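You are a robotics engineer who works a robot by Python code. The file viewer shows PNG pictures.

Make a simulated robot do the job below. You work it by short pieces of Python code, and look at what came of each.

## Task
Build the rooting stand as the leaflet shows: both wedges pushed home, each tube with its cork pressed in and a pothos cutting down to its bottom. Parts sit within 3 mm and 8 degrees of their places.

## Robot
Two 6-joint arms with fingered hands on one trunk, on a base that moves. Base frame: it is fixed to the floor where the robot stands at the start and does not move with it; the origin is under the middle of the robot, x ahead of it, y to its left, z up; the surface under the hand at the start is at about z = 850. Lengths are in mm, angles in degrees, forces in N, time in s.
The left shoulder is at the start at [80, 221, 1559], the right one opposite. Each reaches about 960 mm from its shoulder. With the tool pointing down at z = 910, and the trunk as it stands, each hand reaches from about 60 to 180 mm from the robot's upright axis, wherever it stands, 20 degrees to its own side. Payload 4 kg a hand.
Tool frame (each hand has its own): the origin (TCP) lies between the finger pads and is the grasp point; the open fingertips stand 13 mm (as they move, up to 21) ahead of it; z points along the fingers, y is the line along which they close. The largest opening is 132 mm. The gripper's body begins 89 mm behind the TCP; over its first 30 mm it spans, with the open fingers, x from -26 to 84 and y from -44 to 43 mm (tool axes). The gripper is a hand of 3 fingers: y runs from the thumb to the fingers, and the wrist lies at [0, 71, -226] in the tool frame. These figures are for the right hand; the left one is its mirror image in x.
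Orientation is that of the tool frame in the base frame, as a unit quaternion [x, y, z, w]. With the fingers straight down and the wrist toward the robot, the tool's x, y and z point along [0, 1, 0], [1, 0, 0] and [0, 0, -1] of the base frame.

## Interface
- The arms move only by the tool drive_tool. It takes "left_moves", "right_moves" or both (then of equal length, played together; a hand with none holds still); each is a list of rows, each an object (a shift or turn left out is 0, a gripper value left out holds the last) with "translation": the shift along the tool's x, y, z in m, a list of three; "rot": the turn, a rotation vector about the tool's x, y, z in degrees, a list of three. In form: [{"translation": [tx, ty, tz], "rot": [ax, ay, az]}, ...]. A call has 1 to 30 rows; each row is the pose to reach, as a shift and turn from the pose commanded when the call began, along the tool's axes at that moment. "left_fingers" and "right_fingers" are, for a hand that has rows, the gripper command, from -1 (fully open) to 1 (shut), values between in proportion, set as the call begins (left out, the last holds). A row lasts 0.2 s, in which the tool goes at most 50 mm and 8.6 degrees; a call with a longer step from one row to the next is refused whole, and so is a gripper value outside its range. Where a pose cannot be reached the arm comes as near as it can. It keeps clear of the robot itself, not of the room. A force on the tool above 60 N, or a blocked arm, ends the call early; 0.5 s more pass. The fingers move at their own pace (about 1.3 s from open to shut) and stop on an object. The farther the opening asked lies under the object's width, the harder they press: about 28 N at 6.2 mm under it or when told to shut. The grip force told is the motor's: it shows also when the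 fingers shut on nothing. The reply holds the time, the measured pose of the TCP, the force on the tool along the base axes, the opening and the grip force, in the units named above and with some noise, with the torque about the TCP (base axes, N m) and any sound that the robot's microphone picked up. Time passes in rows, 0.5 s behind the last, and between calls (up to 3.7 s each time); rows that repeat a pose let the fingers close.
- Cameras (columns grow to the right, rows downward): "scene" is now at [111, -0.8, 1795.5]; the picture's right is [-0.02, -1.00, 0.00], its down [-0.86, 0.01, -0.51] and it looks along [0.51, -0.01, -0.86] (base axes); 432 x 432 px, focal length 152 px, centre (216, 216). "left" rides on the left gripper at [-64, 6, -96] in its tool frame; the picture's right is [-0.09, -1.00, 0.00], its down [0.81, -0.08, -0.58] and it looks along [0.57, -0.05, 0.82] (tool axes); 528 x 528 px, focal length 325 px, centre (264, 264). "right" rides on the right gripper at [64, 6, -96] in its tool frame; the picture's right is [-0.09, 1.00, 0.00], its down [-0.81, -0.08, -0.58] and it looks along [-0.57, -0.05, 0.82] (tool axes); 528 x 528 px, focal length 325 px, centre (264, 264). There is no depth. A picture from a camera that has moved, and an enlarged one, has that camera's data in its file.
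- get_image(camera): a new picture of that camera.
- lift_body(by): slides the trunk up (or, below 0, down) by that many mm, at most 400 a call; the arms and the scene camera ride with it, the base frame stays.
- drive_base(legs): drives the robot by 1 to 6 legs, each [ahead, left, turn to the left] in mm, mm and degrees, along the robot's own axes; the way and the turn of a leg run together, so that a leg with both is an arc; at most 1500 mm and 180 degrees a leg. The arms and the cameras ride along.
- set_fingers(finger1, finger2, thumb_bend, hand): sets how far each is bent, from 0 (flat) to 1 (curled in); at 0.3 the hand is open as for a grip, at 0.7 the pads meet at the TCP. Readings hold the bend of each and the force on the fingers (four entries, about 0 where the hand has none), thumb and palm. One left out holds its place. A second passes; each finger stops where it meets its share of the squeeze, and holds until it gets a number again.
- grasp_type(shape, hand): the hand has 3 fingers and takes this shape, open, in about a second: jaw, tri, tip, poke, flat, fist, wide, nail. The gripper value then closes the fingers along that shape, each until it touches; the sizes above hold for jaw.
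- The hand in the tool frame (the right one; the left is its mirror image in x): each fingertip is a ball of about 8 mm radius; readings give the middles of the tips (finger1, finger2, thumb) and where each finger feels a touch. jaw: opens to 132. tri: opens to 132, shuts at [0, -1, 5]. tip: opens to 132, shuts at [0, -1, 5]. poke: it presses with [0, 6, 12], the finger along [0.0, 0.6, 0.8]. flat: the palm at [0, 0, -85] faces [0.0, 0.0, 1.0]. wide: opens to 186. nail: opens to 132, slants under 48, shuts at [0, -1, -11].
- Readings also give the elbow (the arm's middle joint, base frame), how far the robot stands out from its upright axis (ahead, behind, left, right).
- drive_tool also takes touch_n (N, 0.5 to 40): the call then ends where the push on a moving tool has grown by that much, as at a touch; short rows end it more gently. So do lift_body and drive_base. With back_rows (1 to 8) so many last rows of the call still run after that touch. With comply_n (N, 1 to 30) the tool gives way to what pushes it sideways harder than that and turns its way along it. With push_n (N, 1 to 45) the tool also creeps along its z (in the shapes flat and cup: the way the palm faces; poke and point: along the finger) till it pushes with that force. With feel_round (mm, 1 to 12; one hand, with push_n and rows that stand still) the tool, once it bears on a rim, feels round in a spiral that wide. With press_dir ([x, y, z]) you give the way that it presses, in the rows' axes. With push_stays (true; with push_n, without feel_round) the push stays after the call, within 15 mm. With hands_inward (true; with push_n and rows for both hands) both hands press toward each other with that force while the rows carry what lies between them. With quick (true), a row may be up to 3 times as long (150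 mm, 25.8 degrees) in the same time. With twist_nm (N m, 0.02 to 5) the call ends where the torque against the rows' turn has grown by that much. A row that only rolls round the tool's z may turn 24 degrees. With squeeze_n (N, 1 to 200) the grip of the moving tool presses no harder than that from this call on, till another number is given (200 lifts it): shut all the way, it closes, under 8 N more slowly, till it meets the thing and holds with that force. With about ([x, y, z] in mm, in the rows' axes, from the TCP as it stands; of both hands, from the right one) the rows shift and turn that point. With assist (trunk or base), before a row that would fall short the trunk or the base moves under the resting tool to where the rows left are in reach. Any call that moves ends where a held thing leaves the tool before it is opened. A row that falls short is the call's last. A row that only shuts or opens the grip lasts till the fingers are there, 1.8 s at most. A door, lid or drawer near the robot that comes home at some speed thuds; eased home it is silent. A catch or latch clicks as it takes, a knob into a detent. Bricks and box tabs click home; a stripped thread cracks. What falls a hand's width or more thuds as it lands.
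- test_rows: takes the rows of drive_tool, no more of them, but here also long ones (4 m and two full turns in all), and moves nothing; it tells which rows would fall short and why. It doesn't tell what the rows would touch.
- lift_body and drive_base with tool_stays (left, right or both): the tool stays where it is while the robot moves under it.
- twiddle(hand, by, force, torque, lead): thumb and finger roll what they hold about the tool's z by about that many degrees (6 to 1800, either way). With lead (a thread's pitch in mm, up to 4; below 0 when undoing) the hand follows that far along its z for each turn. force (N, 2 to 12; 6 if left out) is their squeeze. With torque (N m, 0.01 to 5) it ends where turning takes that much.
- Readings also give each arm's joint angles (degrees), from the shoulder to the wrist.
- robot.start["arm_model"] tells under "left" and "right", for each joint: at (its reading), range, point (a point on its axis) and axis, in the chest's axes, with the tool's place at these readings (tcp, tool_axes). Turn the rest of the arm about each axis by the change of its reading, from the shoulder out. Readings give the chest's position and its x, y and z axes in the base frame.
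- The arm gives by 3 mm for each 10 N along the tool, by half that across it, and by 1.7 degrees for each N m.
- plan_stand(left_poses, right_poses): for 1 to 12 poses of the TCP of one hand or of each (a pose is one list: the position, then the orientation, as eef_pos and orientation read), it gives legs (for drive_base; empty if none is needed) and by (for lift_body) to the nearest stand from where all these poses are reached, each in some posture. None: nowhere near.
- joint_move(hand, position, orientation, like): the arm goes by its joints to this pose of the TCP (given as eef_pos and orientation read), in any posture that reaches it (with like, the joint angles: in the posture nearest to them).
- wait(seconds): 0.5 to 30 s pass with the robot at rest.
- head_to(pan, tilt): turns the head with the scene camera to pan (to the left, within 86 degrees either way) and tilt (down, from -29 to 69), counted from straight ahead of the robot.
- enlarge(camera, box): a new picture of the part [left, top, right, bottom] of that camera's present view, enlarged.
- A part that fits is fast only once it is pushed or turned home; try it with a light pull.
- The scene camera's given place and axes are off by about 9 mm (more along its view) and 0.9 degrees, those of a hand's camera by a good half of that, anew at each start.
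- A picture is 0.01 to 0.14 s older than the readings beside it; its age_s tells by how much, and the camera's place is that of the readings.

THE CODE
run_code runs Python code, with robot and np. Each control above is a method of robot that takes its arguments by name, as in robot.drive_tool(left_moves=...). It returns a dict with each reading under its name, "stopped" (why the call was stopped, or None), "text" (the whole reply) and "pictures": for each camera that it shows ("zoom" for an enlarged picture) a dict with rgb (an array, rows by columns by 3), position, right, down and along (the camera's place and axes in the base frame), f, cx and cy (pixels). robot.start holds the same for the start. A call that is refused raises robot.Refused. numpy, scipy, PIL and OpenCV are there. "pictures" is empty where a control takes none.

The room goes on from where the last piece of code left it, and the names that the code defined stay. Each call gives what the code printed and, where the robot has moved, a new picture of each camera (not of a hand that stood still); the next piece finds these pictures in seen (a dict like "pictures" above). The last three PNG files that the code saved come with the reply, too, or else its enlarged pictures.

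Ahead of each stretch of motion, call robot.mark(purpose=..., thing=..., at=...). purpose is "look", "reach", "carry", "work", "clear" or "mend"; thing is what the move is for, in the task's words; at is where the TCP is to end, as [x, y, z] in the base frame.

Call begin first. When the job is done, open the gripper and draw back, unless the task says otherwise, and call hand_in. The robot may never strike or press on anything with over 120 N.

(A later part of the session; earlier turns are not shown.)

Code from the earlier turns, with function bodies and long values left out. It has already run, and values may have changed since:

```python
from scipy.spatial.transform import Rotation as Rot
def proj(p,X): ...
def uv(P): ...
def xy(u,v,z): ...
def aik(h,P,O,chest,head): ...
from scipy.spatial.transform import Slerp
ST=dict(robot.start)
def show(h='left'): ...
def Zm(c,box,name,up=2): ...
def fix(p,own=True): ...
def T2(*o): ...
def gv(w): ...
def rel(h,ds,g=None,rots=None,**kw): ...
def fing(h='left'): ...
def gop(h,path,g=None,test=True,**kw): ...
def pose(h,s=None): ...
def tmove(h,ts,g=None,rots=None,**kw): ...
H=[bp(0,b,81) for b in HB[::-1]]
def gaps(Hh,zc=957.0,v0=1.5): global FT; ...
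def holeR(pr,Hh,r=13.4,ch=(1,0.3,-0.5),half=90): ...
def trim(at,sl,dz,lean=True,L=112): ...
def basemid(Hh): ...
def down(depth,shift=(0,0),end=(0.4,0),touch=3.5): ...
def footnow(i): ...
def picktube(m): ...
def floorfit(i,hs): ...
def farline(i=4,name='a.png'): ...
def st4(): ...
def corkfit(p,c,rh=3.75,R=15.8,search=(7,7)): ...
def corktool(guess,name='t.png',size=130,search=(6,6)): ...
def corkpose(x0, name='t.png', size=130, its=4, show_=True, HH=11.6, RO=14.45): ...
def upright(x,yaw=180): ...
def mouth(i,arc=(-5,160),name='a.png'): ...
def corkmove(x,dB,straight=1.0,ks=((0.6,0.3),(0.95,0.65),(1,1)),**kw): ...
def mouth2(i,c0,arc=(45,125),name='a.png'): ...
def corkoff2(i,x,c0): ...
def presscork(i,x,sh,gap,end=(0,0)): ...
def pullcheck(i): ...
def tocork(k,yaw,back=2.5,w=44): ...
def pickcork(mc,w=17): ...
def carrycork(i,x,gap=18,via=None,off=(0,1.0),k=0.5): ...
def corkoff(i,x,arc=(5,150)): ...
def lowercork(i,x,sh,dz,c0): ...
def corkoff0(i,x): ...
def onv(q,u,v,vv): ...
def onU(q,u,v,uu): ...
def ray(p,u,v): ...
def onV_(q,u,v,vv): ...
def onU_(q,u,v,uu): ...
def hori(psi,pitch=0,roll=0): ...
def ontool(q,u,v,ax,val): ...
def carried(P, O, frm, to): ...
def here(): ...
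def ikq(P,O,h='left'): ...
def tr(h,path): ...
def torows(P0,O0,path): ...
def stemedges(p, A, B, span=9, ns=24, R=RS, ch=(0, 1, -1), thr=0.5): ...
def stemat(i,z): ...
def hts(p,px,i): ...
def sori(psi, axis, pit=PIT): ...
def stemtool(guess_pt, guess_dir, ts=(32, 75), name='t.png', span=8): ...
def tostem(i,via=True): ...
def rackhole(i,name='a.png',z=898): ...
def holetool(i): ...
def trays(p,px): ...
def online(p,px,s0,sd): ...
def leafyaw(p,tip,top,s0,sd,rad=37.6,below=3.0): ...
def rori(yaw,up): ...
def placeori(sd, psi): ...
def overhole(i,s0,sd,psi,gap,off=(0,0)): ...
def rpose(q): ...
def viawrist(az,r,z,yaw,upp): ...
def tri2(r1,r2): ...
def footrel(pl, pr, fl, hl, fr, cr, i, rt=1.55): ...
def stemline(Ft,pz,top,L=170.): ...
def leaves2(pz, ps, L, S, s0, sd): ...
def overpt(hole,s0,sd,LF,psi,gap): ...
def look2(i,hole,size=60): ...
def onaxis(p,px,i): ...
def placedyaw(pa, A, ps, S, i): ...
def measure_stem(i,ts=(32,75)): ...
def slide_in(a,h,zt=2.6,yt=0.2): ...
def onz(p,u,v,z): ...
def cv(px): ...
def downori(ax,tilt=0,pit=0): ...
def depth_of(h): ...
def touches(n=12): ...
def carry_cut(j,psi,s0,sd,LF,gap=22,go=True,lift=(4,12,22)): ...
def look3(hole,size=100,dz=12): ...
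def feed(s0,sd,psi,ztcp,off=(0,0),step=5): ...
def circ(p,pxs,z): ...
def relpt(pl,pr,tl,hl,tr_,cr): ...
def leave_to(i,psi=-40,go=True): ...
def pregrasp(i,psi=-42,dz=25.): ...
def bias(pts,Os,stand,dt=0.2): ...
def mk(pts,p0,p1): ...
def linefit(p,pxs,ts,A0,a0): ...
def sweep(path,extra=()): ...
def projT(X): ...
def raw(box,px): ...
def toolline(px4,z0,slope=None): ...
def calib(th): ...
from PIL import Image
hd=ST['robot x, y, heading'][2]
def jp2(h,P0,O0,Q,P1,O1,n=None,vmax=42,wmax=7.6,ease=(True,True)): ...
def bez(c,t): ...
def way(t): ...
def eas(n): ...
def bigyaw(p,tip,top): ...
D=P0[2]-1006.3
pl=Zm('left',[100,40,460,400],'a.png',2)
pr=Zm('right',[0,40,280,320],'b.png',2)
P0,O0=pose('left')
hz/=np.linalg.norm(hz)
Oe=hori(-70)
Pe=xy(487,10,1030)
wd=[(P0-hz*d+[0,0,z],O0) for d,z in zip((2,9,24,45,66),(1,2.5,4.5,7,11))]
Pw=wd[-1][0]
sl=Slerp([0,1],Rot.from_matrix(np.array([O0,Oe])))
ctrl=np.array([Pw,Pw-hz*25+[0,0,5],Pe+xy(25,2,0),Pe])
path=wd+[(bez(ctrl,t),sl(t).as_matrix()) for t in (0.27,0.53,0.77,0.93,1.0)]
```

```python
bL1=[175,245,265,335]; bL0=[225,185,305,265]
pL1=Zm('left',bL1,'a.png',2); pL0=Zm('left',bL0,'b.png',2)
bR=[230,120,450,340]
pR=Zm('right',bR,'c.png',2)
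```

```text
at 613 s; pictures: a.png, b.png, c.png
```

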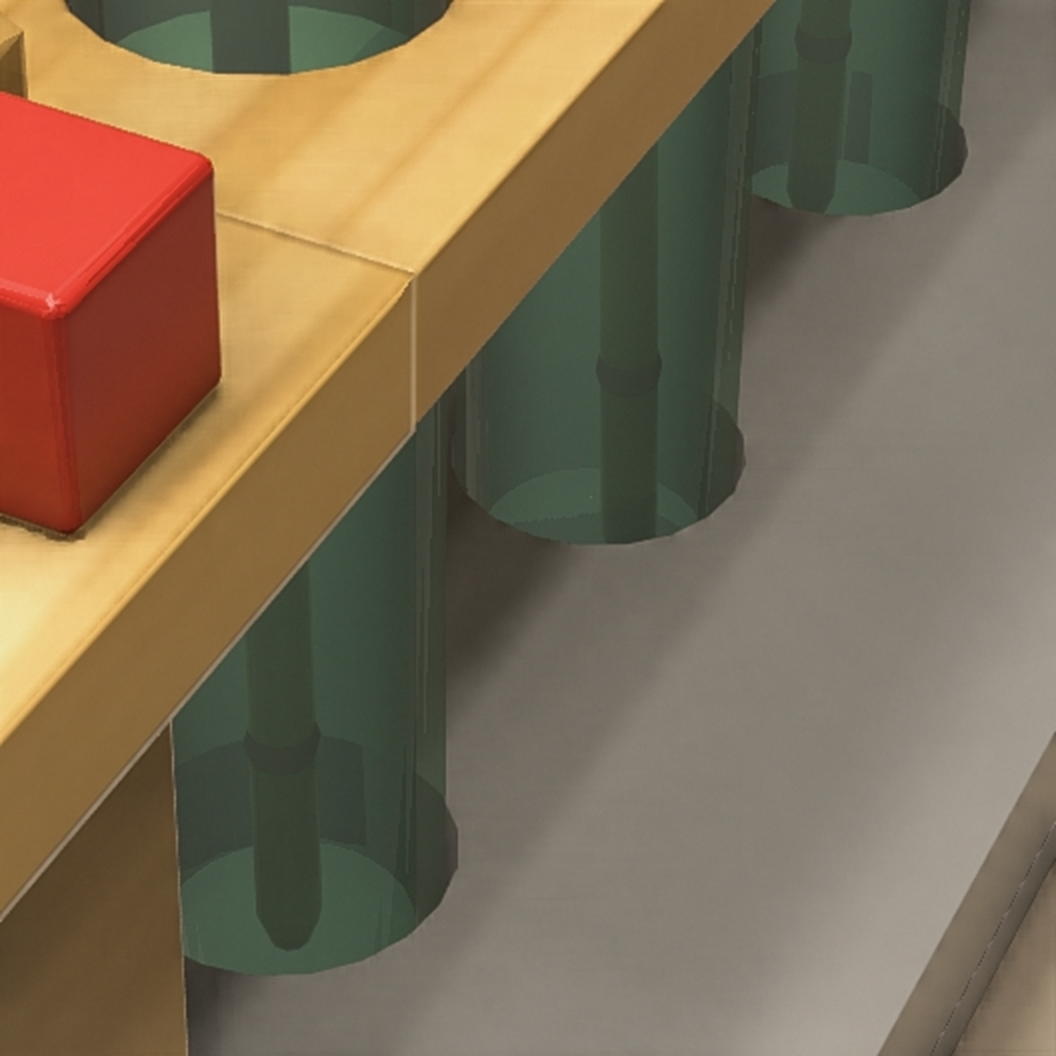

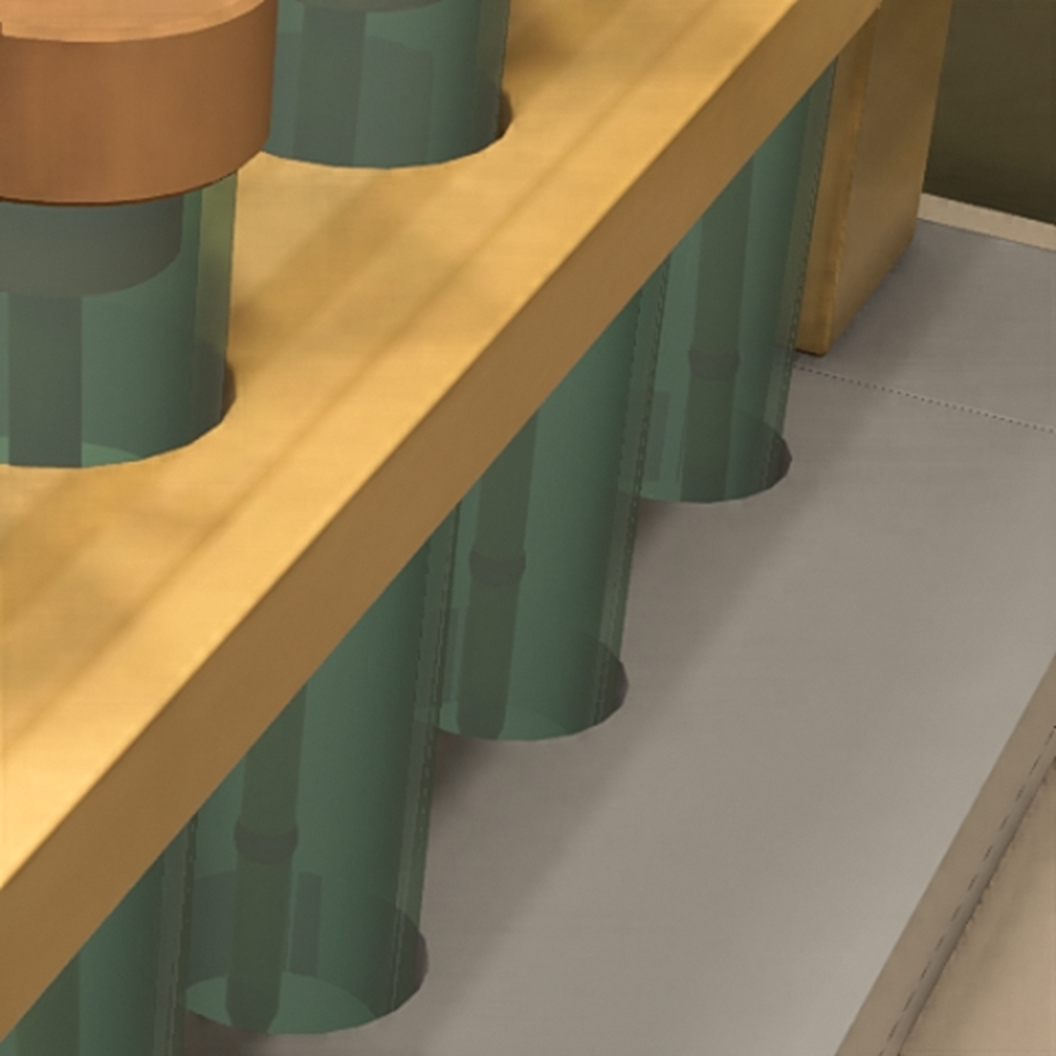

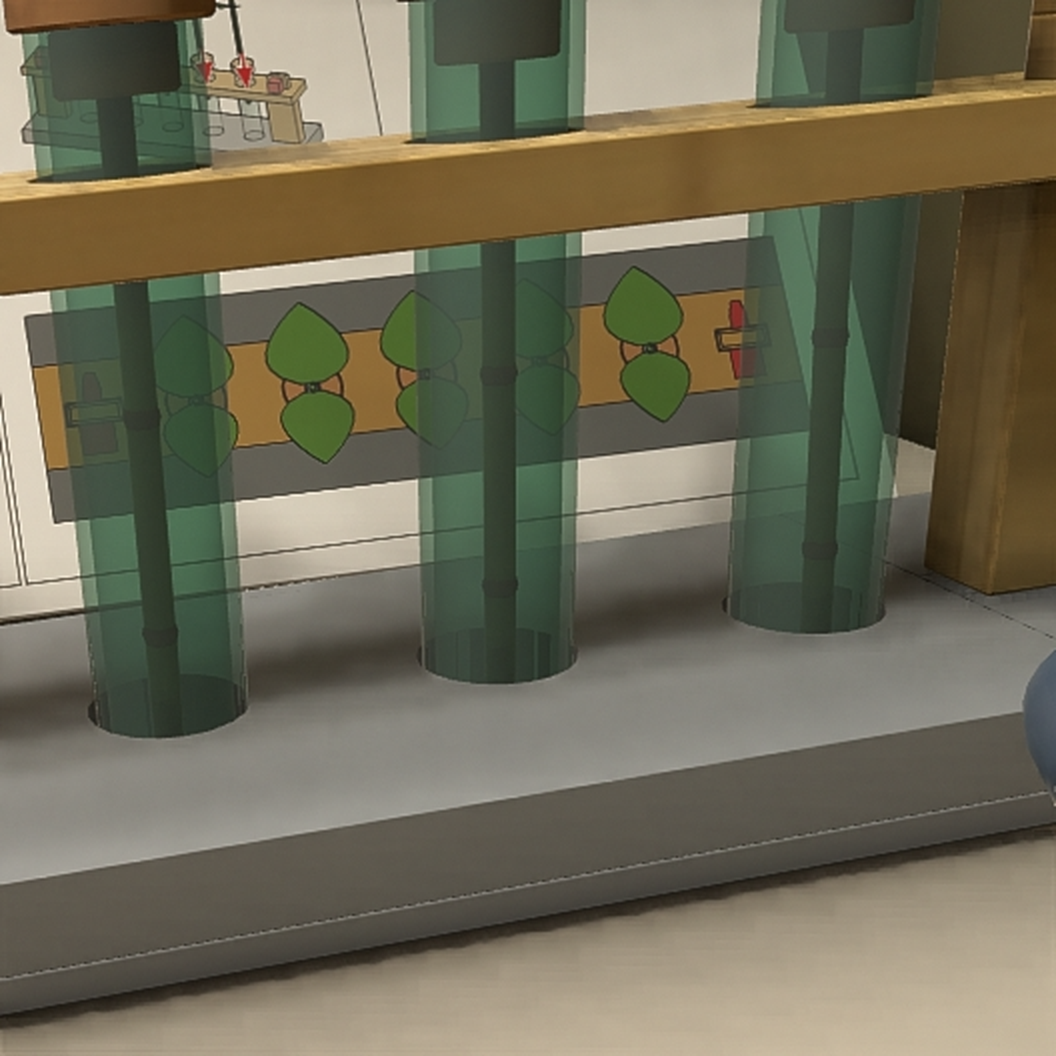

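```python
def lat(p,px,i):
    # signed sideways distance (to the picture's right) of a ray from the nominal axis, the direction of that distance, and the height there
    o,d=ray(fix(p),*px); o=uv(o); d=uv(d); h=d[:2]/np.linalg.norm(d[:2]); n=np.array([h[1],-h[0]]); c=np.array(H[i][:2])
    t=((c-o[:2])@d[:2])/(d[:2]@d[:2]); return (o[:2]-c)@n,n,o[2]+t*d[2]
Rs=[(lat(pL1,(746,458),3)[0]-lat(pL1,(452,450),3)[0])/2]+[(lat(pR,b,i)[0]-lat(pR,a,i)[0])/2 for i,a,b in ((2,(88,713),(249,700)),(1,(417,660),(578,652)),(0,(723,609),(886,608)))]+[(lat(pr,(790,888),3)[0]-lat(pr,(657,907),3)[0])/2]
print('socket R',np.round(Rs,2)); RS=np.mean(Rs)
LV={4:(pL1,(458,848),(281,748)),3:(pL1,(746,458),(629,373)),2:(pL0,(428,958),(266,843)),1:(pL0,(628,686),(497,568)),0:(pL0,(791,458),(714,363))}
RV={4:(pr,(498,932),(413,890)),3:(pr,(790,888),(707,853)),2:(pR,(249,700),(160,636)),1:(pR,(578,652),(500,588)),0:(pR,(886,608),(820,551))}
for i in range(5):
    A=[];b=[];zs=[]
    for p,e,nd in (LV[i],RV[i]):
        a,n,z=lat(p,nd,i); e_,_,ze=lat(p,e,i); A.append(n); b.append(a-(e_-RS)); zs+= [z,ze]
    d=np.linalg.solve(np.array(A),np.array(b)); print(i,'node off',d.round(2),'lateral',np.round(b,2),'z',np.round(zs,1),'n left',A[0].round(2))
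```

```text
socket R [13.19 13.08 13.2  13.05 12.98]
0 node off [-3.26 -0.26] lateral [3.22 2.03] z [882.4 872.3 881.7 872.2] n left [-0.97 -0.25]
1 node off [ 1.75 -1.21] lateral [-1.3   0.45] z [883.4 871.9 883.2 872. ] n left [-0.95 -0.3 ]
2 node off [ 2.47 -0.04] lateral [-2.29 -0.37] z [882.8 872.2 883.5 871.4] n left [-0.94 -0.35]
3 node off [-3.05  1.37] lateral [ 2.24 -1.62] z [880.4 871.5 881.6 871.4] n left [-0.91 -0.41]
4 node off [ 0.8  -0.44] lateral [-0.47  0.66] z [882.6 871.5 883.  870.5] n left [-0.86 -0.51]
at 613 s; pictures: none, as the robot has not moved
```

```python
from PIL import ImageOps
def enh(name):
    im=np.array(Image.open(name).convert('RGB')).astype(float); lo,hi=np.percentile(im,1),np.percentile(im,75)
    Image.fromarray(np.clip((im-lo)/(hi-lo)*230,0,255).astype(np.uint8)).save(name)
b2=[228,232,266,270]; p2=Zm('left',b2,'a.png',2); enh('a.png')
b1=[252,200,292,240+0]; b1=[248,204,288,244]; p1=Zm('left',b1,'b.png',2); enh('b.png')
```

```text
at 613 s; pictures: a.png, b.png
```

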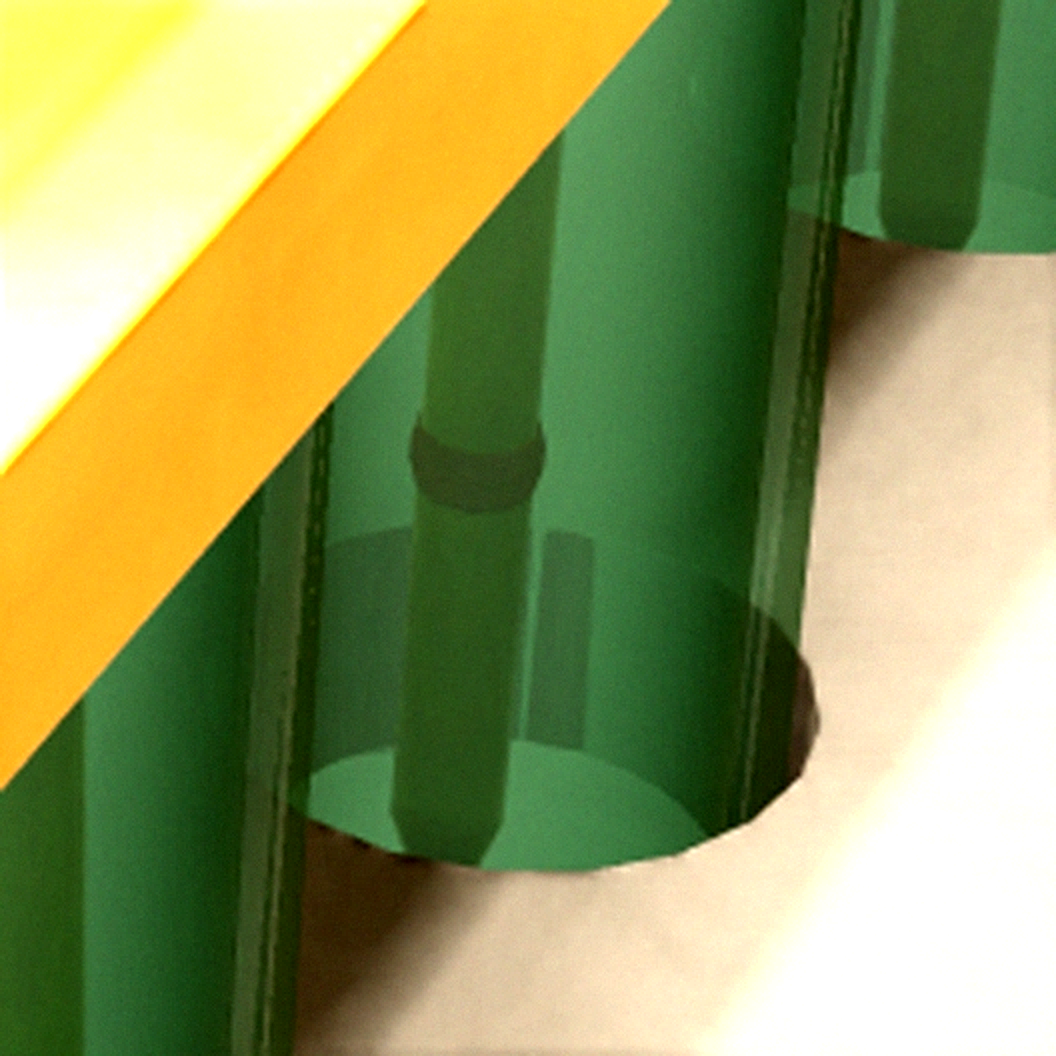

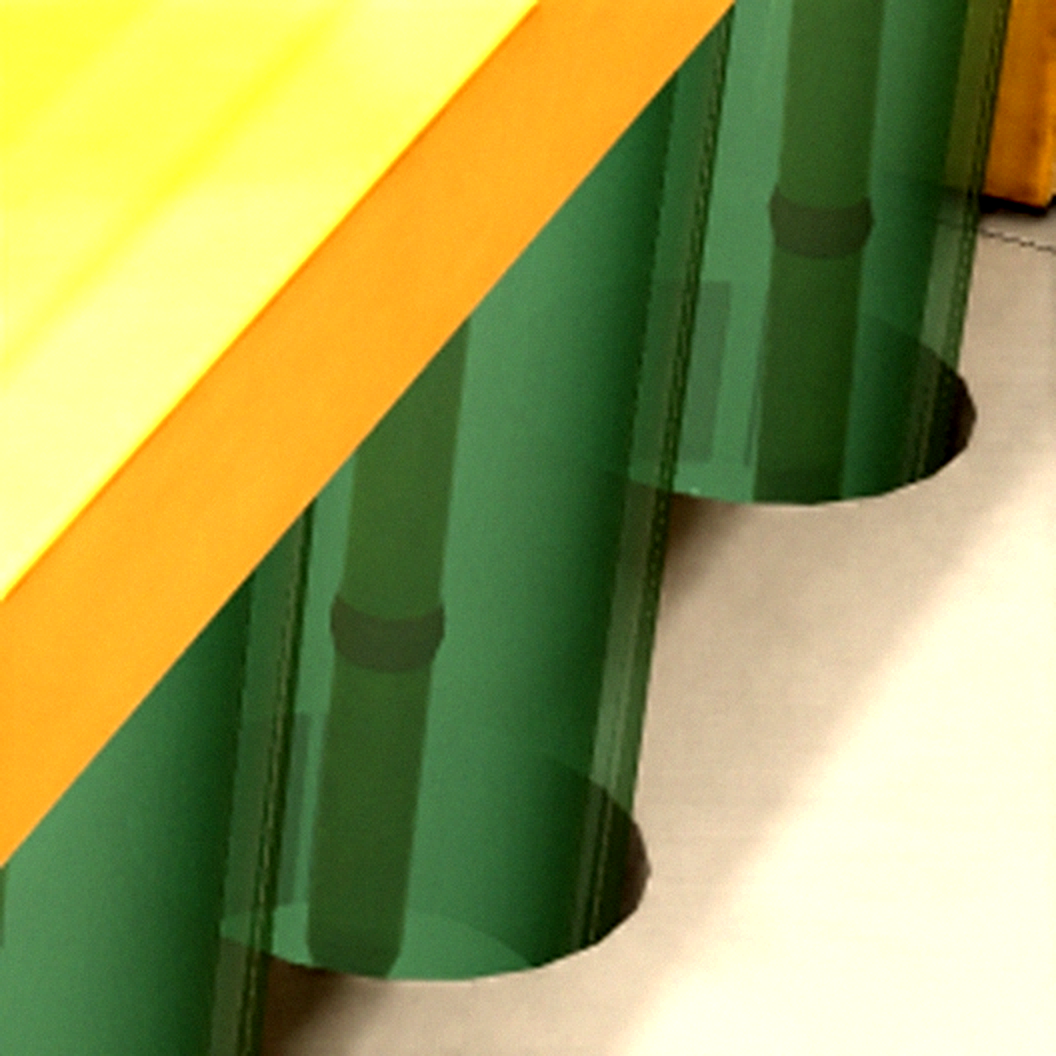

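```python
for p,i,e,pts in ((p2,2,(820,718),[(495,290),(478,455),(446,815)]),(p1,1,(651,868),[(407,420),(387,623),(354,950)]),(p1,0,(977,412),[(835,20),(821,214),(798,490)])):
    e_=lat(p,e,i)[0]-13.15
    print(i,[(round(lat(p,q,i)[0]-e_,2),round(lat(p,q,i)[2],1)) for q in pts])
show('right'); print(ST['right_shape'],ST['right_fingertips'])
pT=Zm('left',[125,70,325,270],'a.png',2)
```

```text
2 [(np.float64(-2.17), np.float64(891.7)), (np.float64(-2.36), np.float64(883.5)), (np.float64(-2.58), np.float64(864.9))]
1 [(np.float64(-1.48), np.float64(895.4)), (np.float64(-1.4), np.float64(884.1)), (np.float64(-1.3), np.float64(865.1))]
0 [(np.float64(2.44), np.float64(894.5)), (np.float64(3.1), np.float64(883.0)), (np.float64(3.9), np.float64(866.1))]
t=613.2 stop=None right uvz=[ 449.64 -184.78  922.15] F=[ 0.09  0.11 -0.4 ] M=[ 0.    0.   -0.01] gap=131.7 grip=0.1 q=[4.7, -37.0, 0.0, 97.2, 133.7, -51.4, -58.5] z=[ 0.96 -0.21  0.21] y=[-0.21 -0.98  0.  ]
jaw [[12.1, 73.4, 4.8], [-12.0, 74.3, 5.2], [-0.3, -75.1, 4.0]]
at 613 s; pictures: a.png
```

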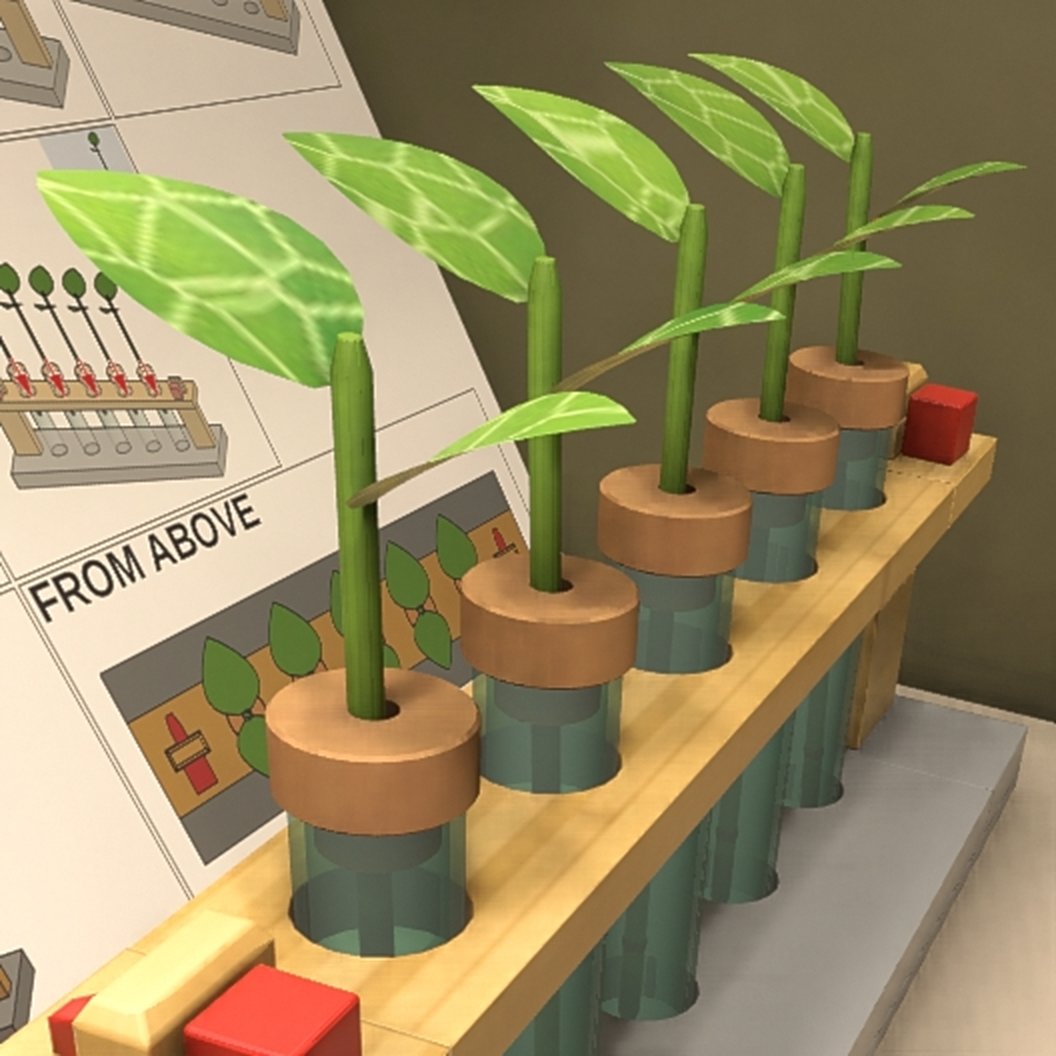

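```python
OD=np.stack([xy(0,1,0),xy(1,0,0),[0,0,-1.]],1)
P0,O0=pose('right'); cp=ST['chest position']
for nm,P in (('c3',xy(569,-145,1080)),('c3 low',xy(562,-145,1052)),('c2',xy(615,-202,1045)),('c0',xy(570,-313,1080)),('c0 low',xy(563,-313,1052))):
    print(nm,[q.round() for q in aik('right',P,OD,cp,hd)[0]])
RP=np.array([[0,-54,12],[12,54,12],[-12,54,12],[0,-54,22],[12,54,22],[-12,54,22],[0,-70,-40],[22,68,-40],[-22,68,-40],[-41,0,-100],[-41,0,-130],[85,6,-96],[-48,45,-185],[0,71,-280],[0,120,-226],[0,-44,-100]],float)
def rsweep(path):
    X=np.array([[uv(P+O@p) for p in RP] for P,O in path]).reshape(-1,3)
    st=(X[:,0]>525)&(X[:,0]<630)&(X[:,1]<5)&(X[:,1]>-400)
    print('lowest',X[X[:,2].argmin()].round(),'lowest over stand',X[st][X[st][:,2].argmin()].round() if st.any() else None,'highest',X[X[:,2].argmax()].round(),'v range',X[:,1].min().round(),X[:,1].max().round(),'u max',X[:,0].max().round())
PS3=xy(569,-145,1082)
sl=Slerp([0,1],Rot.from_matrix(np.array([O0,OD])))
ctrl=np.array([P0,xy(430,-185,1030),xy(470,-155,1105),PS3])
pth=[(bez(ctrl,t),sl(min(1,t*1.06)).as_matrix()) for t in eas(19)]
for P,O in pth[::2]: print(uv(P).round(),uv(O[:,2]).round(2),aik('right',P,O,cp,hd)[0][0].round())
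rsweep(pth); print(tr('right',pth))
```

```text
c3 [array([  -8.,   32.,    0.,  100.,   25., -171.,   30.]), array([  -8.,   32.,    0.,  100., -155.,  171., -150.])]
c3 low [array([  -8.,   29.,    0.,  100.,   19., -168.,   24.]), array([  -8.,   29.,    0.,  100., -161.,  168., -156.])]
c2 [array([  -2.,   35.,    0.,   87.,   -1., -163.,   -1.]), array([ -2.,  35.,   0.,  87., 179., 163., 179.])]
c0 [array([  11.,   34.,    0.,   97.,  -40., -167.,  -49.]), array([ 11.,  34.,   0.,  97., 140., 167., 131.])]
c0 low [array([  11.,   30.,    0.,   97.,  -33., -165.,  -42.]), array([ 11.,  30.,   0.,  97., 147., 165., 138.])]
[ 449. -185.  929.] [ 0.97 -0.18  0.18] [  8. -38.   0. 100. 126. -52. -52.]
[ 445. -184.  961.] [ 1.   -0.02  0.03] [ 27. -42.   0. 116.  90. -67. -24.]
[ 446. -180.  994.] [ 0.98  0.12 -0.17] [ 33. -40.   0. 130.  70. -82.  -6.]
[ 451. -176. 1022.] [ 0.9   0.22 -0.37] [ 29. -33.   0. 141.  58. -98.  11.]
[ 462. -170. 1046.] [ 0.78  0.28 -0.57] [  21.  -19.    0.  145.   52. -117.   27.]
[ 476. -164. 1065.] [ 0.61  0.28 -0.74] [  13.   -3.    0.  143.   52. -136.   41.]
[ 496. -158. 1078.] [ 0.42  0.24 -0.88] [   5.   11.    0.  134.   55. -152.   52.]
[ 520. -152. 1085.] [ 0.22  0.15 -0.96] [  -2.   21.    0.  121.   55. -164.   57.]
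[ 549. -147. 1085.] [ 0.02  0.02 -1.  ] [  -7.   30.    0.  105.   38. -172.   42.]
[ 569. -145. 1082.] [-0. -0. -1.] [  -8.   32.    0.  100.   26. -171.   30.]
lowest [ 270. -199.  849.] lowest over stand [ 623. -133. 1060.] highest [ 572. -181. 1371.] v range -325.0 -60.0 u max 689.0
right hand would fall short: row 2, 3, 4, 5, 6, 7, 8, 9, 10, 11, 12, 13, 14, 15, 16, 17, 18, 19 (row 2: the arm would meet the robot's body; short by 15.0 mm and 6.0 degrees; no clear posture reaches the last pose from here; with assist the robot looks for a place from which the rows are in reach)
at 613 s; pictures: scene
```

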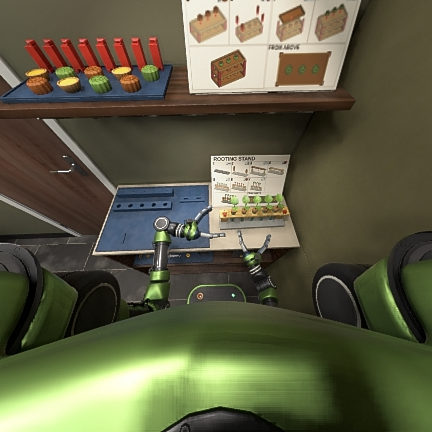

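```python
print(ST['trunk travel left (down, up)'],uv(np.array(cp)).round(),robot.start['arm_model']['right']['range'])
def okq(h,P,O,c=None,hd_=None):
    o=aik(h,P,O,cp if c is None else c,hd if hd_ is None else hd_)[0]
    if o is None: return None
    R=np.array(robot.start['arm_model'][h]['range'])
    for q in o:
        if np.all(q>=R[:,0]-1e-6) and np.all(q<=R[:,1]+1e-6): return q.round()
    return 'x'+str(o[0].round())
for dz in (0,100,200,300):
    c=np.array(cp)+[0,0,dz]
    for tilt in (0,20,35,45):
        O=OD@Rot.from_euler('x',-tilt,degrees=True).as_matrix()
        if uv(O[:,2])[0]<-0.01: O=OD@Rot.from_euler('x',tilt,degrees=True).as_matrix()
        print(dz,'fingers back, tilt',tilt,[okq('right',xy(616,v,1040)-O@np.array([0,54,12]),O,c) for v in (-145,-313)])
    for tilt in (0,20,35):
        O=OD@Rot.from_euler('z',180,degrees=True).as_matrix(); O1_=O@Rot.from_euler('x',tilt,degrees=True).as_matrix()
        if uv(O1_[:,2])[0]<-0.01: O1_=O@Rot.from_euler('x',-tilt,degrees=True).as_matrix()
        print(dz,'thumb back, tilt',tilt,[okq('right',xy(624,v,1040)-O1_@np.array([0,-54,12]),O1_,c) for v in (-145,-313)])
```

```text
[-654.0, 186.0] [  63.   25. 1401.] [[-107.0, 107.0], [-66.0, 124.0], [0.0, 0.0], [2.0, 147.0], [-164.0, 164.0], [-115.0, 115.0], [-172.0, 172.0]]
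0 fingers back, tilt 0 ['x[  -8.   29.    0.  100.   19. -168.   24.]', 'x[  11.   30.    0.   98.  -33. -165.  -42.]']
0 fingers back, tilt 20 ['x[  -9.   18.    0.  116.    6. -154.   12.]', 'x[  13.   19.    0.  114.  -11. -152.  -24.]']
0 fingers back, tilt 35 ['x[ -10.    8.    0.  125.    1. -138.    9.]', 'x[  16.   10.    0.  123.   -2. -138.  -19.]']
0 fingers back, tilt 45 ['x[ -11.    1.    0.  129.   -1. -125.    9.]', 'x[  17.    4.    0.  126.    2. -125.  -18.]']
0 thumb back, tilt 0 ['x[ -10.   13.    0.  126.   -5.  -99. -174.]', array([ 15.,  14.,   0., 124.,  11., -99., 168.])]
0 thumb back, tilt 20 [array([ -12.,   -3.,    0.,  134.,   -9.,  -71., -172.]), array([ 19.,  -1.,   0., 132.,  19., -73., 163.])]
0 thumb back, tilt 35 [array([ -14.,  -14.,    0.,  134.,  -16.,  -45., -165.]), array([ 22., -11.,   0., 131.,  31., -50., 152.])]
100 fingers back, tilt 0 ['x[  -8.   22.    0.   92.    9. -154.   13.]', 'x[  11.   24.    0.   90.  -18. -152.  -26.]']
100 fingers back, tilt 20 ['x[  -9.   10.    0.  108.    4. -138.   10.]', 'x[  13.   12.    0.  106.   -8. -137.  -20.]']
100 fingers back, tilt 35 ['x[ -10.    1.    0.  115.    1. -121.    9.]', 'x[  16.    3.    0.  113.   -2. -121.  -18.]']
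100 fingers back, tilt 45 [array([ -11.,   -5.,    0.,  118.,   -1., -107.,    9.]), array([  17.,   -3.,    0.,  115.,    2., -108.,  -19.])]
100 thumb back, tilt 0 ['x[ -10.    4.    0.  118.   -5.  -82. -173.]', array([ 15.,   5.,   0., 116.,  11., -82., 165.])]
100 thumb back, tilt 20 [array([ -12.,  -11.,    0.,  123.,  -11.,  -53., -168.]), array([ 19.,  -8.,   0., 120.,  22., -56., 156.])]
100 thumb back, tilt 35 [array([ -14.,  -19.,    0.,  120.,  -25.,  -28., -155.]), array([ 22., -16.,   0., 117.,  43., -36., 137.])]
200 fingers back, tilt 0 ['x[  -8.   19.    0.   79.    6. -139.    9.]', 'x[  11.   21.    0.   77.  -12. -137.  -19.]']
200 fingers back, tilt 20 ['x[  -9.    7.    0.   96.    3. -122.    8.]', 'x[  13.    8.    0.   93.   -6. -121.  -17.]']
200 fingers back, tilt 35 [array([ -10.,   -2.,    0.,  102.,    1., -104.,    9.]), array([  16.,   -0.,    0.,   99.,   -2., -104.,  -18.])]
200 fingers back, tilt 45 [array([-11.,  -7.,   0., 103.,  -1., -91.,   9.]), array([ 17.,  -5.,   0., 101.,   2., -91., -19.])]
200 thumb back, tilt 0 [array([ -10.,   -1.,    0.,  106.,   -6.,  -65., -171.]), array([ 15.,   1.,   0., 104.,  12., -66., 162.])]
200 thumb back, tilt 20 [array([ -12.,  -13.,    0.,  108.,  -15.,  -36., -162.]), array([ 19., -10.,   0., 105.,  29., -41., 146.])]
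200 thumb back, tilt 35 [array([ -14.,  -18.,    0.,  102.,  -51.,  -15., -127.]), array([ 22., -15.,   0., 100.,  66., -26., 110.])]
300 fingers back, tilt 0 ['x[  -8.   21.    0.   60.    5. -121.    7.]', 'x[  11.   23.    0.   57.   -9. -119.  -14.]']
300 fingers back, tilt 20 [array([  -9.,    7.,    0.,   78.,    3., -105.,    8.]), array([  13.,    9.,    0.,   75.,   -5., -104.,  -16.])]
300 fingers back, tilt 35 [array([-10.,  -1.,   0.,  83.,   1., -88.,   8.]), array([ 16.,   1.,   0.,  81.,  -2., -87., -17.])]
300 fingers back, tilt 45 [array([-11.,  -5.,   0.,  83.,  -1., -74.,   9.]), array([ 17.,  -3.,   0.,  81.,   2., -74., -19.])]
300 thumb back, tilt 0 [array([ -10.,   -1.,    0.,   89.,   -7.,  -48., -169.]), array([ 15.,   1.,   0.,  87.,  14., -50., 157.])]
300 thumb back, tilt 20 [array([ -12.,  -10.,    0.,   89.,  -26.,  -21., -150.]), array([ 19.,  -8.,   0.,  86.,  44., -27., 129.])]
300 thumb back, tilt 35 [array([ -14.,  -12.,    0.,   80., -122.,  -14.,  -55.]), array([ 22., -10.,   0.,  78., 103., -24.,  69.])]
at 613 s; pictures: none, as the robot has not moved
```

```python
FL=np.array([-12,14,5.]); FU=np.array([12,14,5.])
for yaw in (-15,0,10):
  for th in (40,50,60):
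    O=rori(yaw,-th)
    print(yaw,th,[okq('right',xy(*B)-O@f,O) for B,f in (((628,-145,1043),FL),((523,-203,1027),FU),((629,-312,1043),FL),((628,-145,1075),FL))])
```

```text
-15 40 [array([-10.,  -2.,   0., 129.,  23., -70.,  97.]), array([  1., -25.,   0., 142.,  34., -66.,  83.]), array([ 19.,   1.,   0., 125.,  45., -83.,  77.]), array([-10.,   1.,   0., 132.,  23., -76., 100.])]
-15 50 [array([ -8.,   4.,   0., 127.,  26., -82., 104.]), array([  3., -18.,   0., 142.,  34., -81.,  93.]), array([ 19.,   8.,   0., 122.,  44., -93.,  87.]), array([ -8.,   8.,   0., 129.,  26., -87., 106.])]
-15 60 [array([ -6.,  11.,   0., 123.,  29., -92., 110.]), array([  4., -10.,   0., 141.,  35., -94., 102.]), array([  18.,   14.,    0.,  118.,   44., -102.,   95.]), array([ -6.,  14.,   0., 125.,  29., -97., 113.])]
0 40 [array([ -1.,  -1.,   0., 128.,  41., -80.,  81.]), array([ 14., -22.,   0., 140.,  52., -84.,  65.]), array([ 25.,   5.,   0., 121.,  58., -96.,  66.]), array([ -1.,   2.,   0., 131.,  41., -85.,  85.])]
0 50 [array([ -1.,   6.,   0., 125.,  41., -91.,  90.]), array([ 13., -15.,   0., 140.,  49., -95.,  78.]), array([  23.,   11.,    0.,  118.,   55., -104.,   76.]), array([ -1.,   9.,   0., 128.,  41., -95.,  94.])]
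0 60 [array([  -1.,   12.,    0.,  121.,   41., -100.,   98.]), array([  11.,   -7.,    0.,  138.,   48., -105.,   90.]), array([  21.,   17.,    0.,  114.,   53., -111.,   84.]), array([  -1.,   15.,    0.,  123.,   42., -104.,  102.])]
10 40 [array([  3.,   1.,   0., 125.,  51., -88.,  72.]), array([ 21., -18.,   0., 137.,  60., -96.,  58.]), array([  28.,    8.,    0.,  116.,   64., -105.,   60.]), array([  3.,   4.,   0., 128.,  51., -92.,  77.])]
10 50 [array([  2.,   7.,   0., 123.,  49., -98.,  82.]), array([  18.,  -12.,    0.,  137.,   56., -105.,   71.]), array([  26.,   14.,    0.,  114.,   60., -111.,   70.]), array([   2.,   10.,    0.,  125.,   49., -101.,   87.])]
10 60 [array([   1.,   14.,    0.,  118.,   48., -106.,   91.]), array([  14.,   -5.,    0.,  136.,   54., -113.,   83.]), 'x[  23.   19.    0.  110.   58. -118.   78.]', array([   1.,   17.,    0.,  121.,   49., -109.,   95.])]
at 613 s; pictures: none, as the robot has not moved
```

```python
OP=rori(-8,-50)
RP=np.array([[0,-14,15],[12,14,15],[-12,14,15],[-20,14,5],[0,-50,-35],[22,55,-40],[-22,55,-40],[-41,0,-100],[-41,0,-130],[85,6,-96],[-48,45,-185],[0,71,-280],[0,120,-226],[0,-44,-100],[-45,71,-226]],float)
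PS3=xy(628,-145,1070)-OP@FL
P0,O0=pose('right'); q0=np.array(ST['right_joint angles']); q1=aik('right',PS3,OP,cp,hd)[0][0]; print(q0,q1.round(),uv(PS3).round())
pj=jp2('right',P0,O0,[q0,q1],PS3,OP)
for P,O in pj: print(uv(P).round(),uv(O[:,2]).round(2),uv(O[:,0]).round(2))
rsweep(pj); print(tr('right',pj))
```

```text
[  4.7 -37.    0.   97.2 133.7 -51.4 -58.5] [ -5.   7.   0. 128.  33. -90. 100.] [ 636. -132. 1082.]
[ 458. -178.  928.] [ 0.96 -0.18  0.21] [-0.21  0.02  0.98]
[ 480. -159.  944.] [ 0.97 -0.09  0.21] [-0.22 -0.04  0.98]
[ 502. -136.  961.] [0.98 0.02 0.2 ] [-0.2  -0.1   0.98]
[ 522. -112.  976.] [0.98 0.14 0.17] [-0.16 -0.13  0.98]
[540. -88. 988.] [0.96 0.25 0.12] [-0.09 -0.14  0.99]
[555. -68. 997.] [0.94 0.35 0.05] [-0.01 -0.13  0.99]
[ 569.  -51. 1004.] [ 0.91  0.42 -0.04] [ 0.09 -0.08  0.99]
[ 581.  -41. 1008.] [ 0.87  0.46 -0.16] [ 0.19 -0.02  0.98]
[ 593.  -38. 1011.] [ 0.84  0.46 -0.27] [0.28 0.04 0.96]
[ 604.  -42. 1015.] [ 0.82  0.43 -0.39] [0.38 0.1  0.92]
[ 614.  -52. 1020.] [ 0.79  0.36 -0.49] [0.48 0.14 0.87]
[ 622.  -65. 1028.] [ 0.77  0.28 -0.58] [0.56 0.14 0.82]
[ 629.  -81. 1038.] [ 0.74  0.18 -0.64] [0.63 0.12 0.76]
[ 633.  -98. 1050.] [ 0.71  0.09 -0.7 ] [0.69 0.07 0.72]
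[ 636. -114. 1064.] [ 0.68  0.   -0.73] [ 0.73 -0.    0.68]
[ 636. -127. 1076.] [ 0.65 -0.06 -0.76] [ 0.75 -0.07  0.65]
[ 636. -132. 1082.] [ 0.64 -0.09 -0.77] [ 0.76 -0.11  0.64]
lowest [ 238. -209.  835.] lowest over stand [ 532. -122.  955.] highest [ 448. -177. 1296.] v range -261.0 -10.0 u max 655.0
every row is in reach
at 613 s; pictures: scene
```

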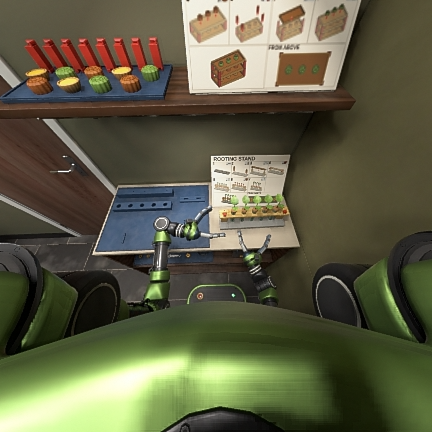

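```python
OP=rori(-10,-50); PS3=xy(628,-145,1070)-OP@FL
sl=Slerp([0,1],Rot.from_matrix(np.array([O0,OP])))
for c1,c2 in (((495,-195,985),(470,-170,1150)),((510,-200,990),(470,-180,1150))):
    ctrl=np.array([P0,xy(*c1),xy(*c2),PS3])
    fineT=np.linspace(0,1,200); B_=np.array([bez(ctrl,t) for t in fineT]); sL=np.r_[0,np.cumsum(np.linalg.norm(np.diff(B_,axis=0),axis=1))]
    pth=[(bez(ctrl,np.interp(f*sL[-1],sL,fineT)),sl(f).as_matrix()) for f in np.minimum(eas(14),1)]
    for P,O in pth: print(uv(P).round(),uv(O[:,2]).round(2),okq('right',P,O))
    rsweep(pth); t=tr('right',pth); print(t)
    if t.startswith('every'): break
```

```text
[ 454. -186.  929.] [ 0.96 -0.21  0.18] [  4. -37.   0. 100. 132. -48. -55.]
[ 463. -187.  948.] [ 0.97 -0.21  0.11] [  4. -39.   0. 107. 124. -43. -43.]
[ 471. -187.  972.] [ 0.98 -0.21  0.02] [  4. -41.   0. 116. 112. -37. -27.]
[ 478. -185.  995.] [ 0.98 -0.2  -0.07] [  3. -42.   0. 124.  96. -34.  -8.]
[ 485. -183. 1019.] [ 0.97 -0.2  -0.16] [  2. -42.   0. 131.  78. -33.  15.]
[ 493. -179. 1041.] [ 0.95 -0.19 -0.24] [  1. -40.   0. 137.  61. -37.  37.]
[ 504. -173. 1063.] [ 0.93 -0.18 -0.32] [ -1. -36.   0. 142.  47. -44.  56.]
[ 519. -167. 1081.] [ 0.9  -0.18 -0.41] [ -3. -29.   0. 145.  37. -54.  71.]
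[ 539. -159. 1093.] [ 0.86 -0.17 -0.48] [ -4. -21.   0. 146.  32. -64.  81.]
[ 562. -152. 1098.] [ 0.81 -0.15 -0.56] [ -5. -13.   0. 144.  30. -73.  89.]
[ 586. -145. 1096.] [ 0.76 -0.14 -0.63] [ -5.  -6.   0. 140.  29. -80.  94.]
[ 609. -139. 1091.] [ 0.71 -0.13 -0.69] [ -6.   1.   0. 135.  30. -85.  98.]
[ 628. -134. 1085.] [ 0.66 -0.12 -0.75] [ -6.   5.   0. 131.  30. -88. 100.]
[ 636. -132. 1082.] [ 0.63 -0.11 -0.77] [ -6.   7.   0. 128.  31. -89. 101.]
lowest [ 230. -210.  845.] lowest over stand [ 525. -182. 1064.] highest [ 447. -171. 1296.] v range -258.0 -78.0 u max 652.0
every row is in reach
at 613 s; pictures: scene
```

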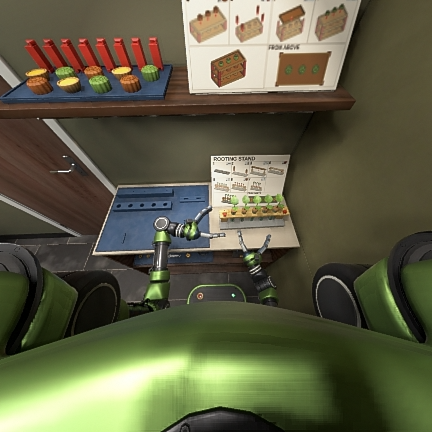

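```python
robot.mark(purpose='mend',thing='fourth pothos cutting, which leans: push it upright',at=(PS3-[0,0,27]).round().tolist())
r=gop('right',pth,g=gv(12)); fing('right')
bT=[140,30,260,150]
pT=Zm('left',bT,'a.png',2)
pRt=Zm('right',[164,164,364,364],'b.png',2)
```

```text
t=617.1 stop=None right uvz=[ 636.73 -134.02 1080.23] F=[ 0.18 -0.58 -0.4 ] M=[ 0.01  0.01 -0.01] gap=12.4 grip=0.1 q=[-5.1, 6.4, 0.0, 129.9, 30.8, -89.2, 101.5] z=[ 0.63 -0.11 -0.77] y=[-0.18 -0.98 -0.  ]
[[12.3, 13.6, 4.7], [-12.2, 13.8, 5.2], [-0.6, -14.9, 4.1]] [0.0, 0.0, 0.1, 0.1, 0.0, 0.1] {}
at 617 s; pictures: scene, right, a.png, b.png
```

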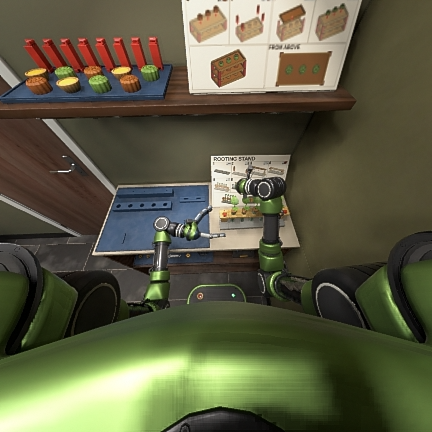

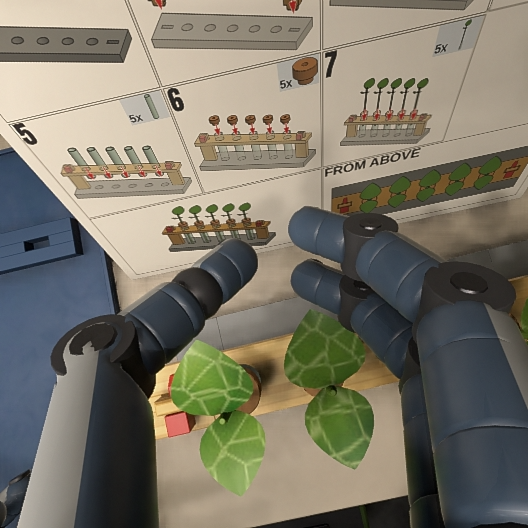

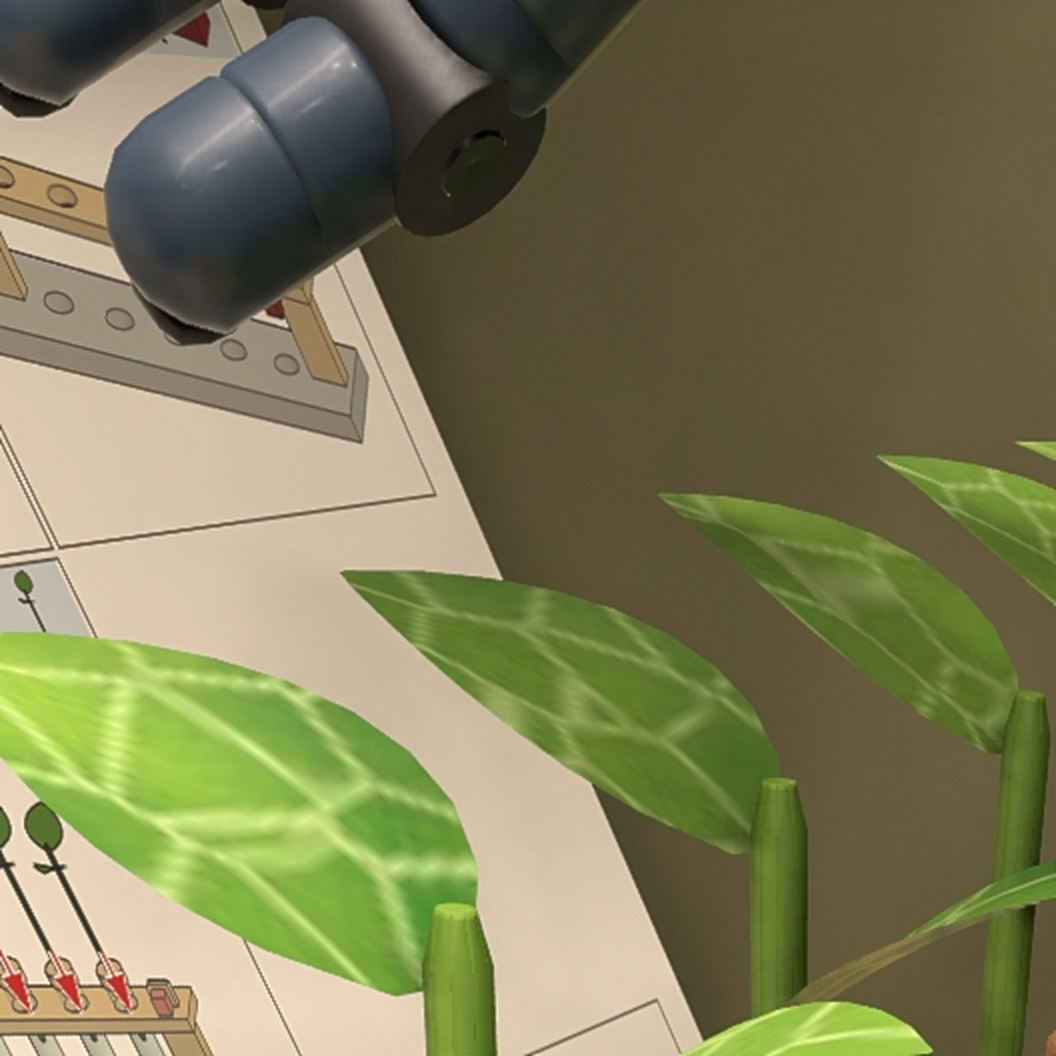

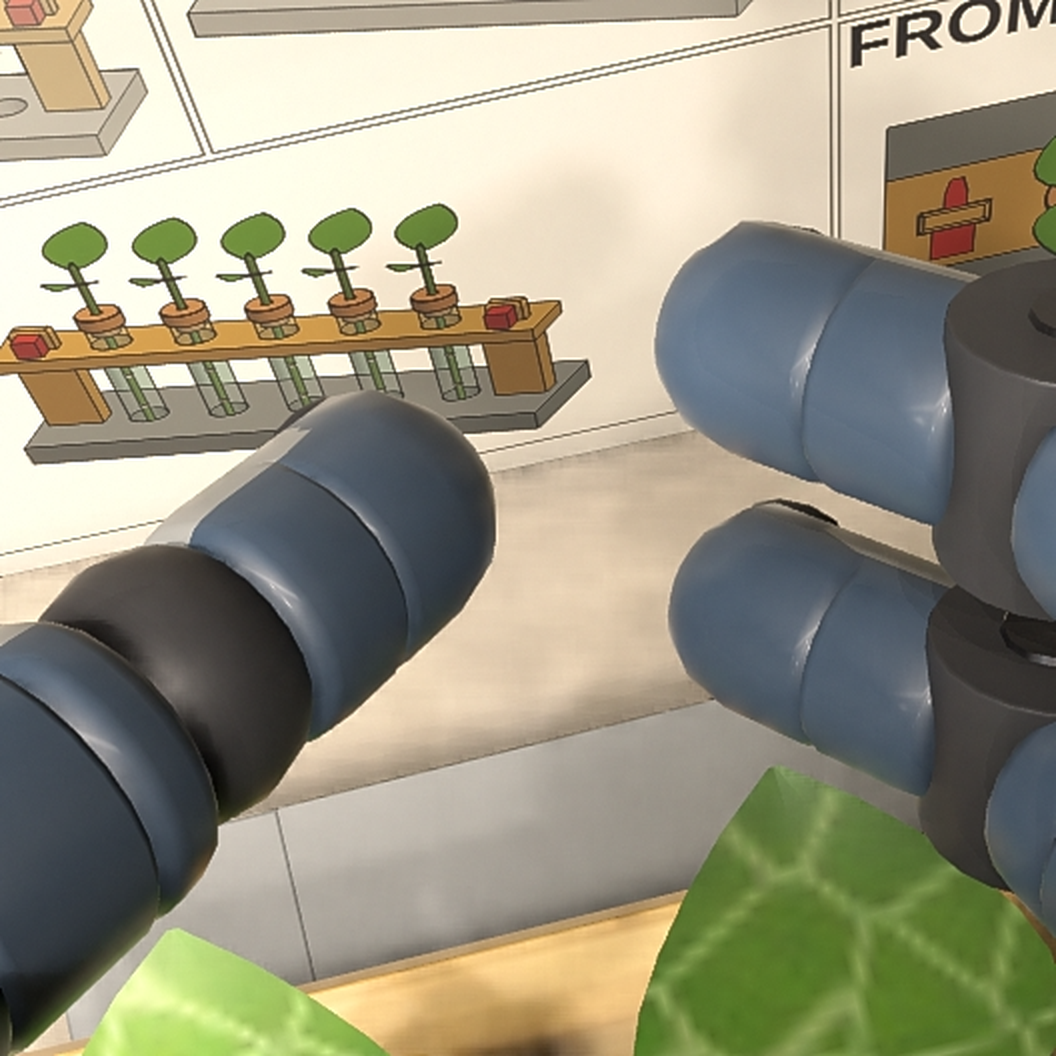

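```python
def both(pa,a,pb,b):
    X,e=tri2(ray(fix(pa),*a),ray(fix(pb),*b)); return uv(X),e
T3,e=both(pT,(341,573),pRt,(775,768)); print('leaf tip',T3.round(2),round(e,2))
P0,O0=pose('right'); FL=np.array([-12.1,13.9,5.1]); Bc=P0+O0@FL; print('ball',uv(Bc).round(2))
print(proj(fix(pT),np.array([Bc,Bc+[0,0,8]])).round(),proj(fix(pRt),np.array([Bc,Bc+O0[:,1]*8])).round())
print(both(pT,(213,218),pRt,(770,608)))
```

```text
leaf tip [ 617.27 -144.86 1045.07] 0.98
ball [ 628.39 -146.64 1068.54]
[[225. 246.]
 [218. 134.]] [[779. 624.]
 [884. 617.]]
(array([ 629.24, -146.4 , 1070.45]), np.float64(0.47675928472412954))
at 617 s; pictures: none, as the robot has not moved
```

```python
OQ=rori(10,-50); cor=np.array([0.7,0.2,1.3])
Bt=T3+[12,-1,-3.2]-cor
sl=Slerp([0,1],Rot.from_matrix(np.array([O0,OQ])))
path=[]
for fz,fo in ((0.06,0.15),(0.22,0.48),(0.45,0.82),(0.7,1),(0.9,1),(1,1)):
    O=sl(fo).as_matrix(); path.append((Bc+(xy(*Bt)-Bc)*fz-O@FL,O))
r=gop('right',path)
bT=[150,60,230,140]
pT=Zm('left',bT,'a.png',2)
bRt=[250,220,370,340]
pRt=Zm('right',bRt,'b.png',2)
b3=[205,255,249,299]; p3=Zm('left',b3,'c.png',2); enh('c.png')
```

```text
t=618.7 stop=None right uvz=[ 630.76 -130.85 1053.33] F=[ 0.59 -0.63  1.1 ] M=[ 0.    0.05 -0.03] gap=12.4 grip=0.1 q=[2.6, 6.2, 0.0, 124.5, 48.8, -98.1, 82.4] z=[ 0.63  0.11 -0.77] y=[ 0.17 -0.98 -0.  ]
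at 619 s; pictures: scene, right, a.png, b.png, c.png
```

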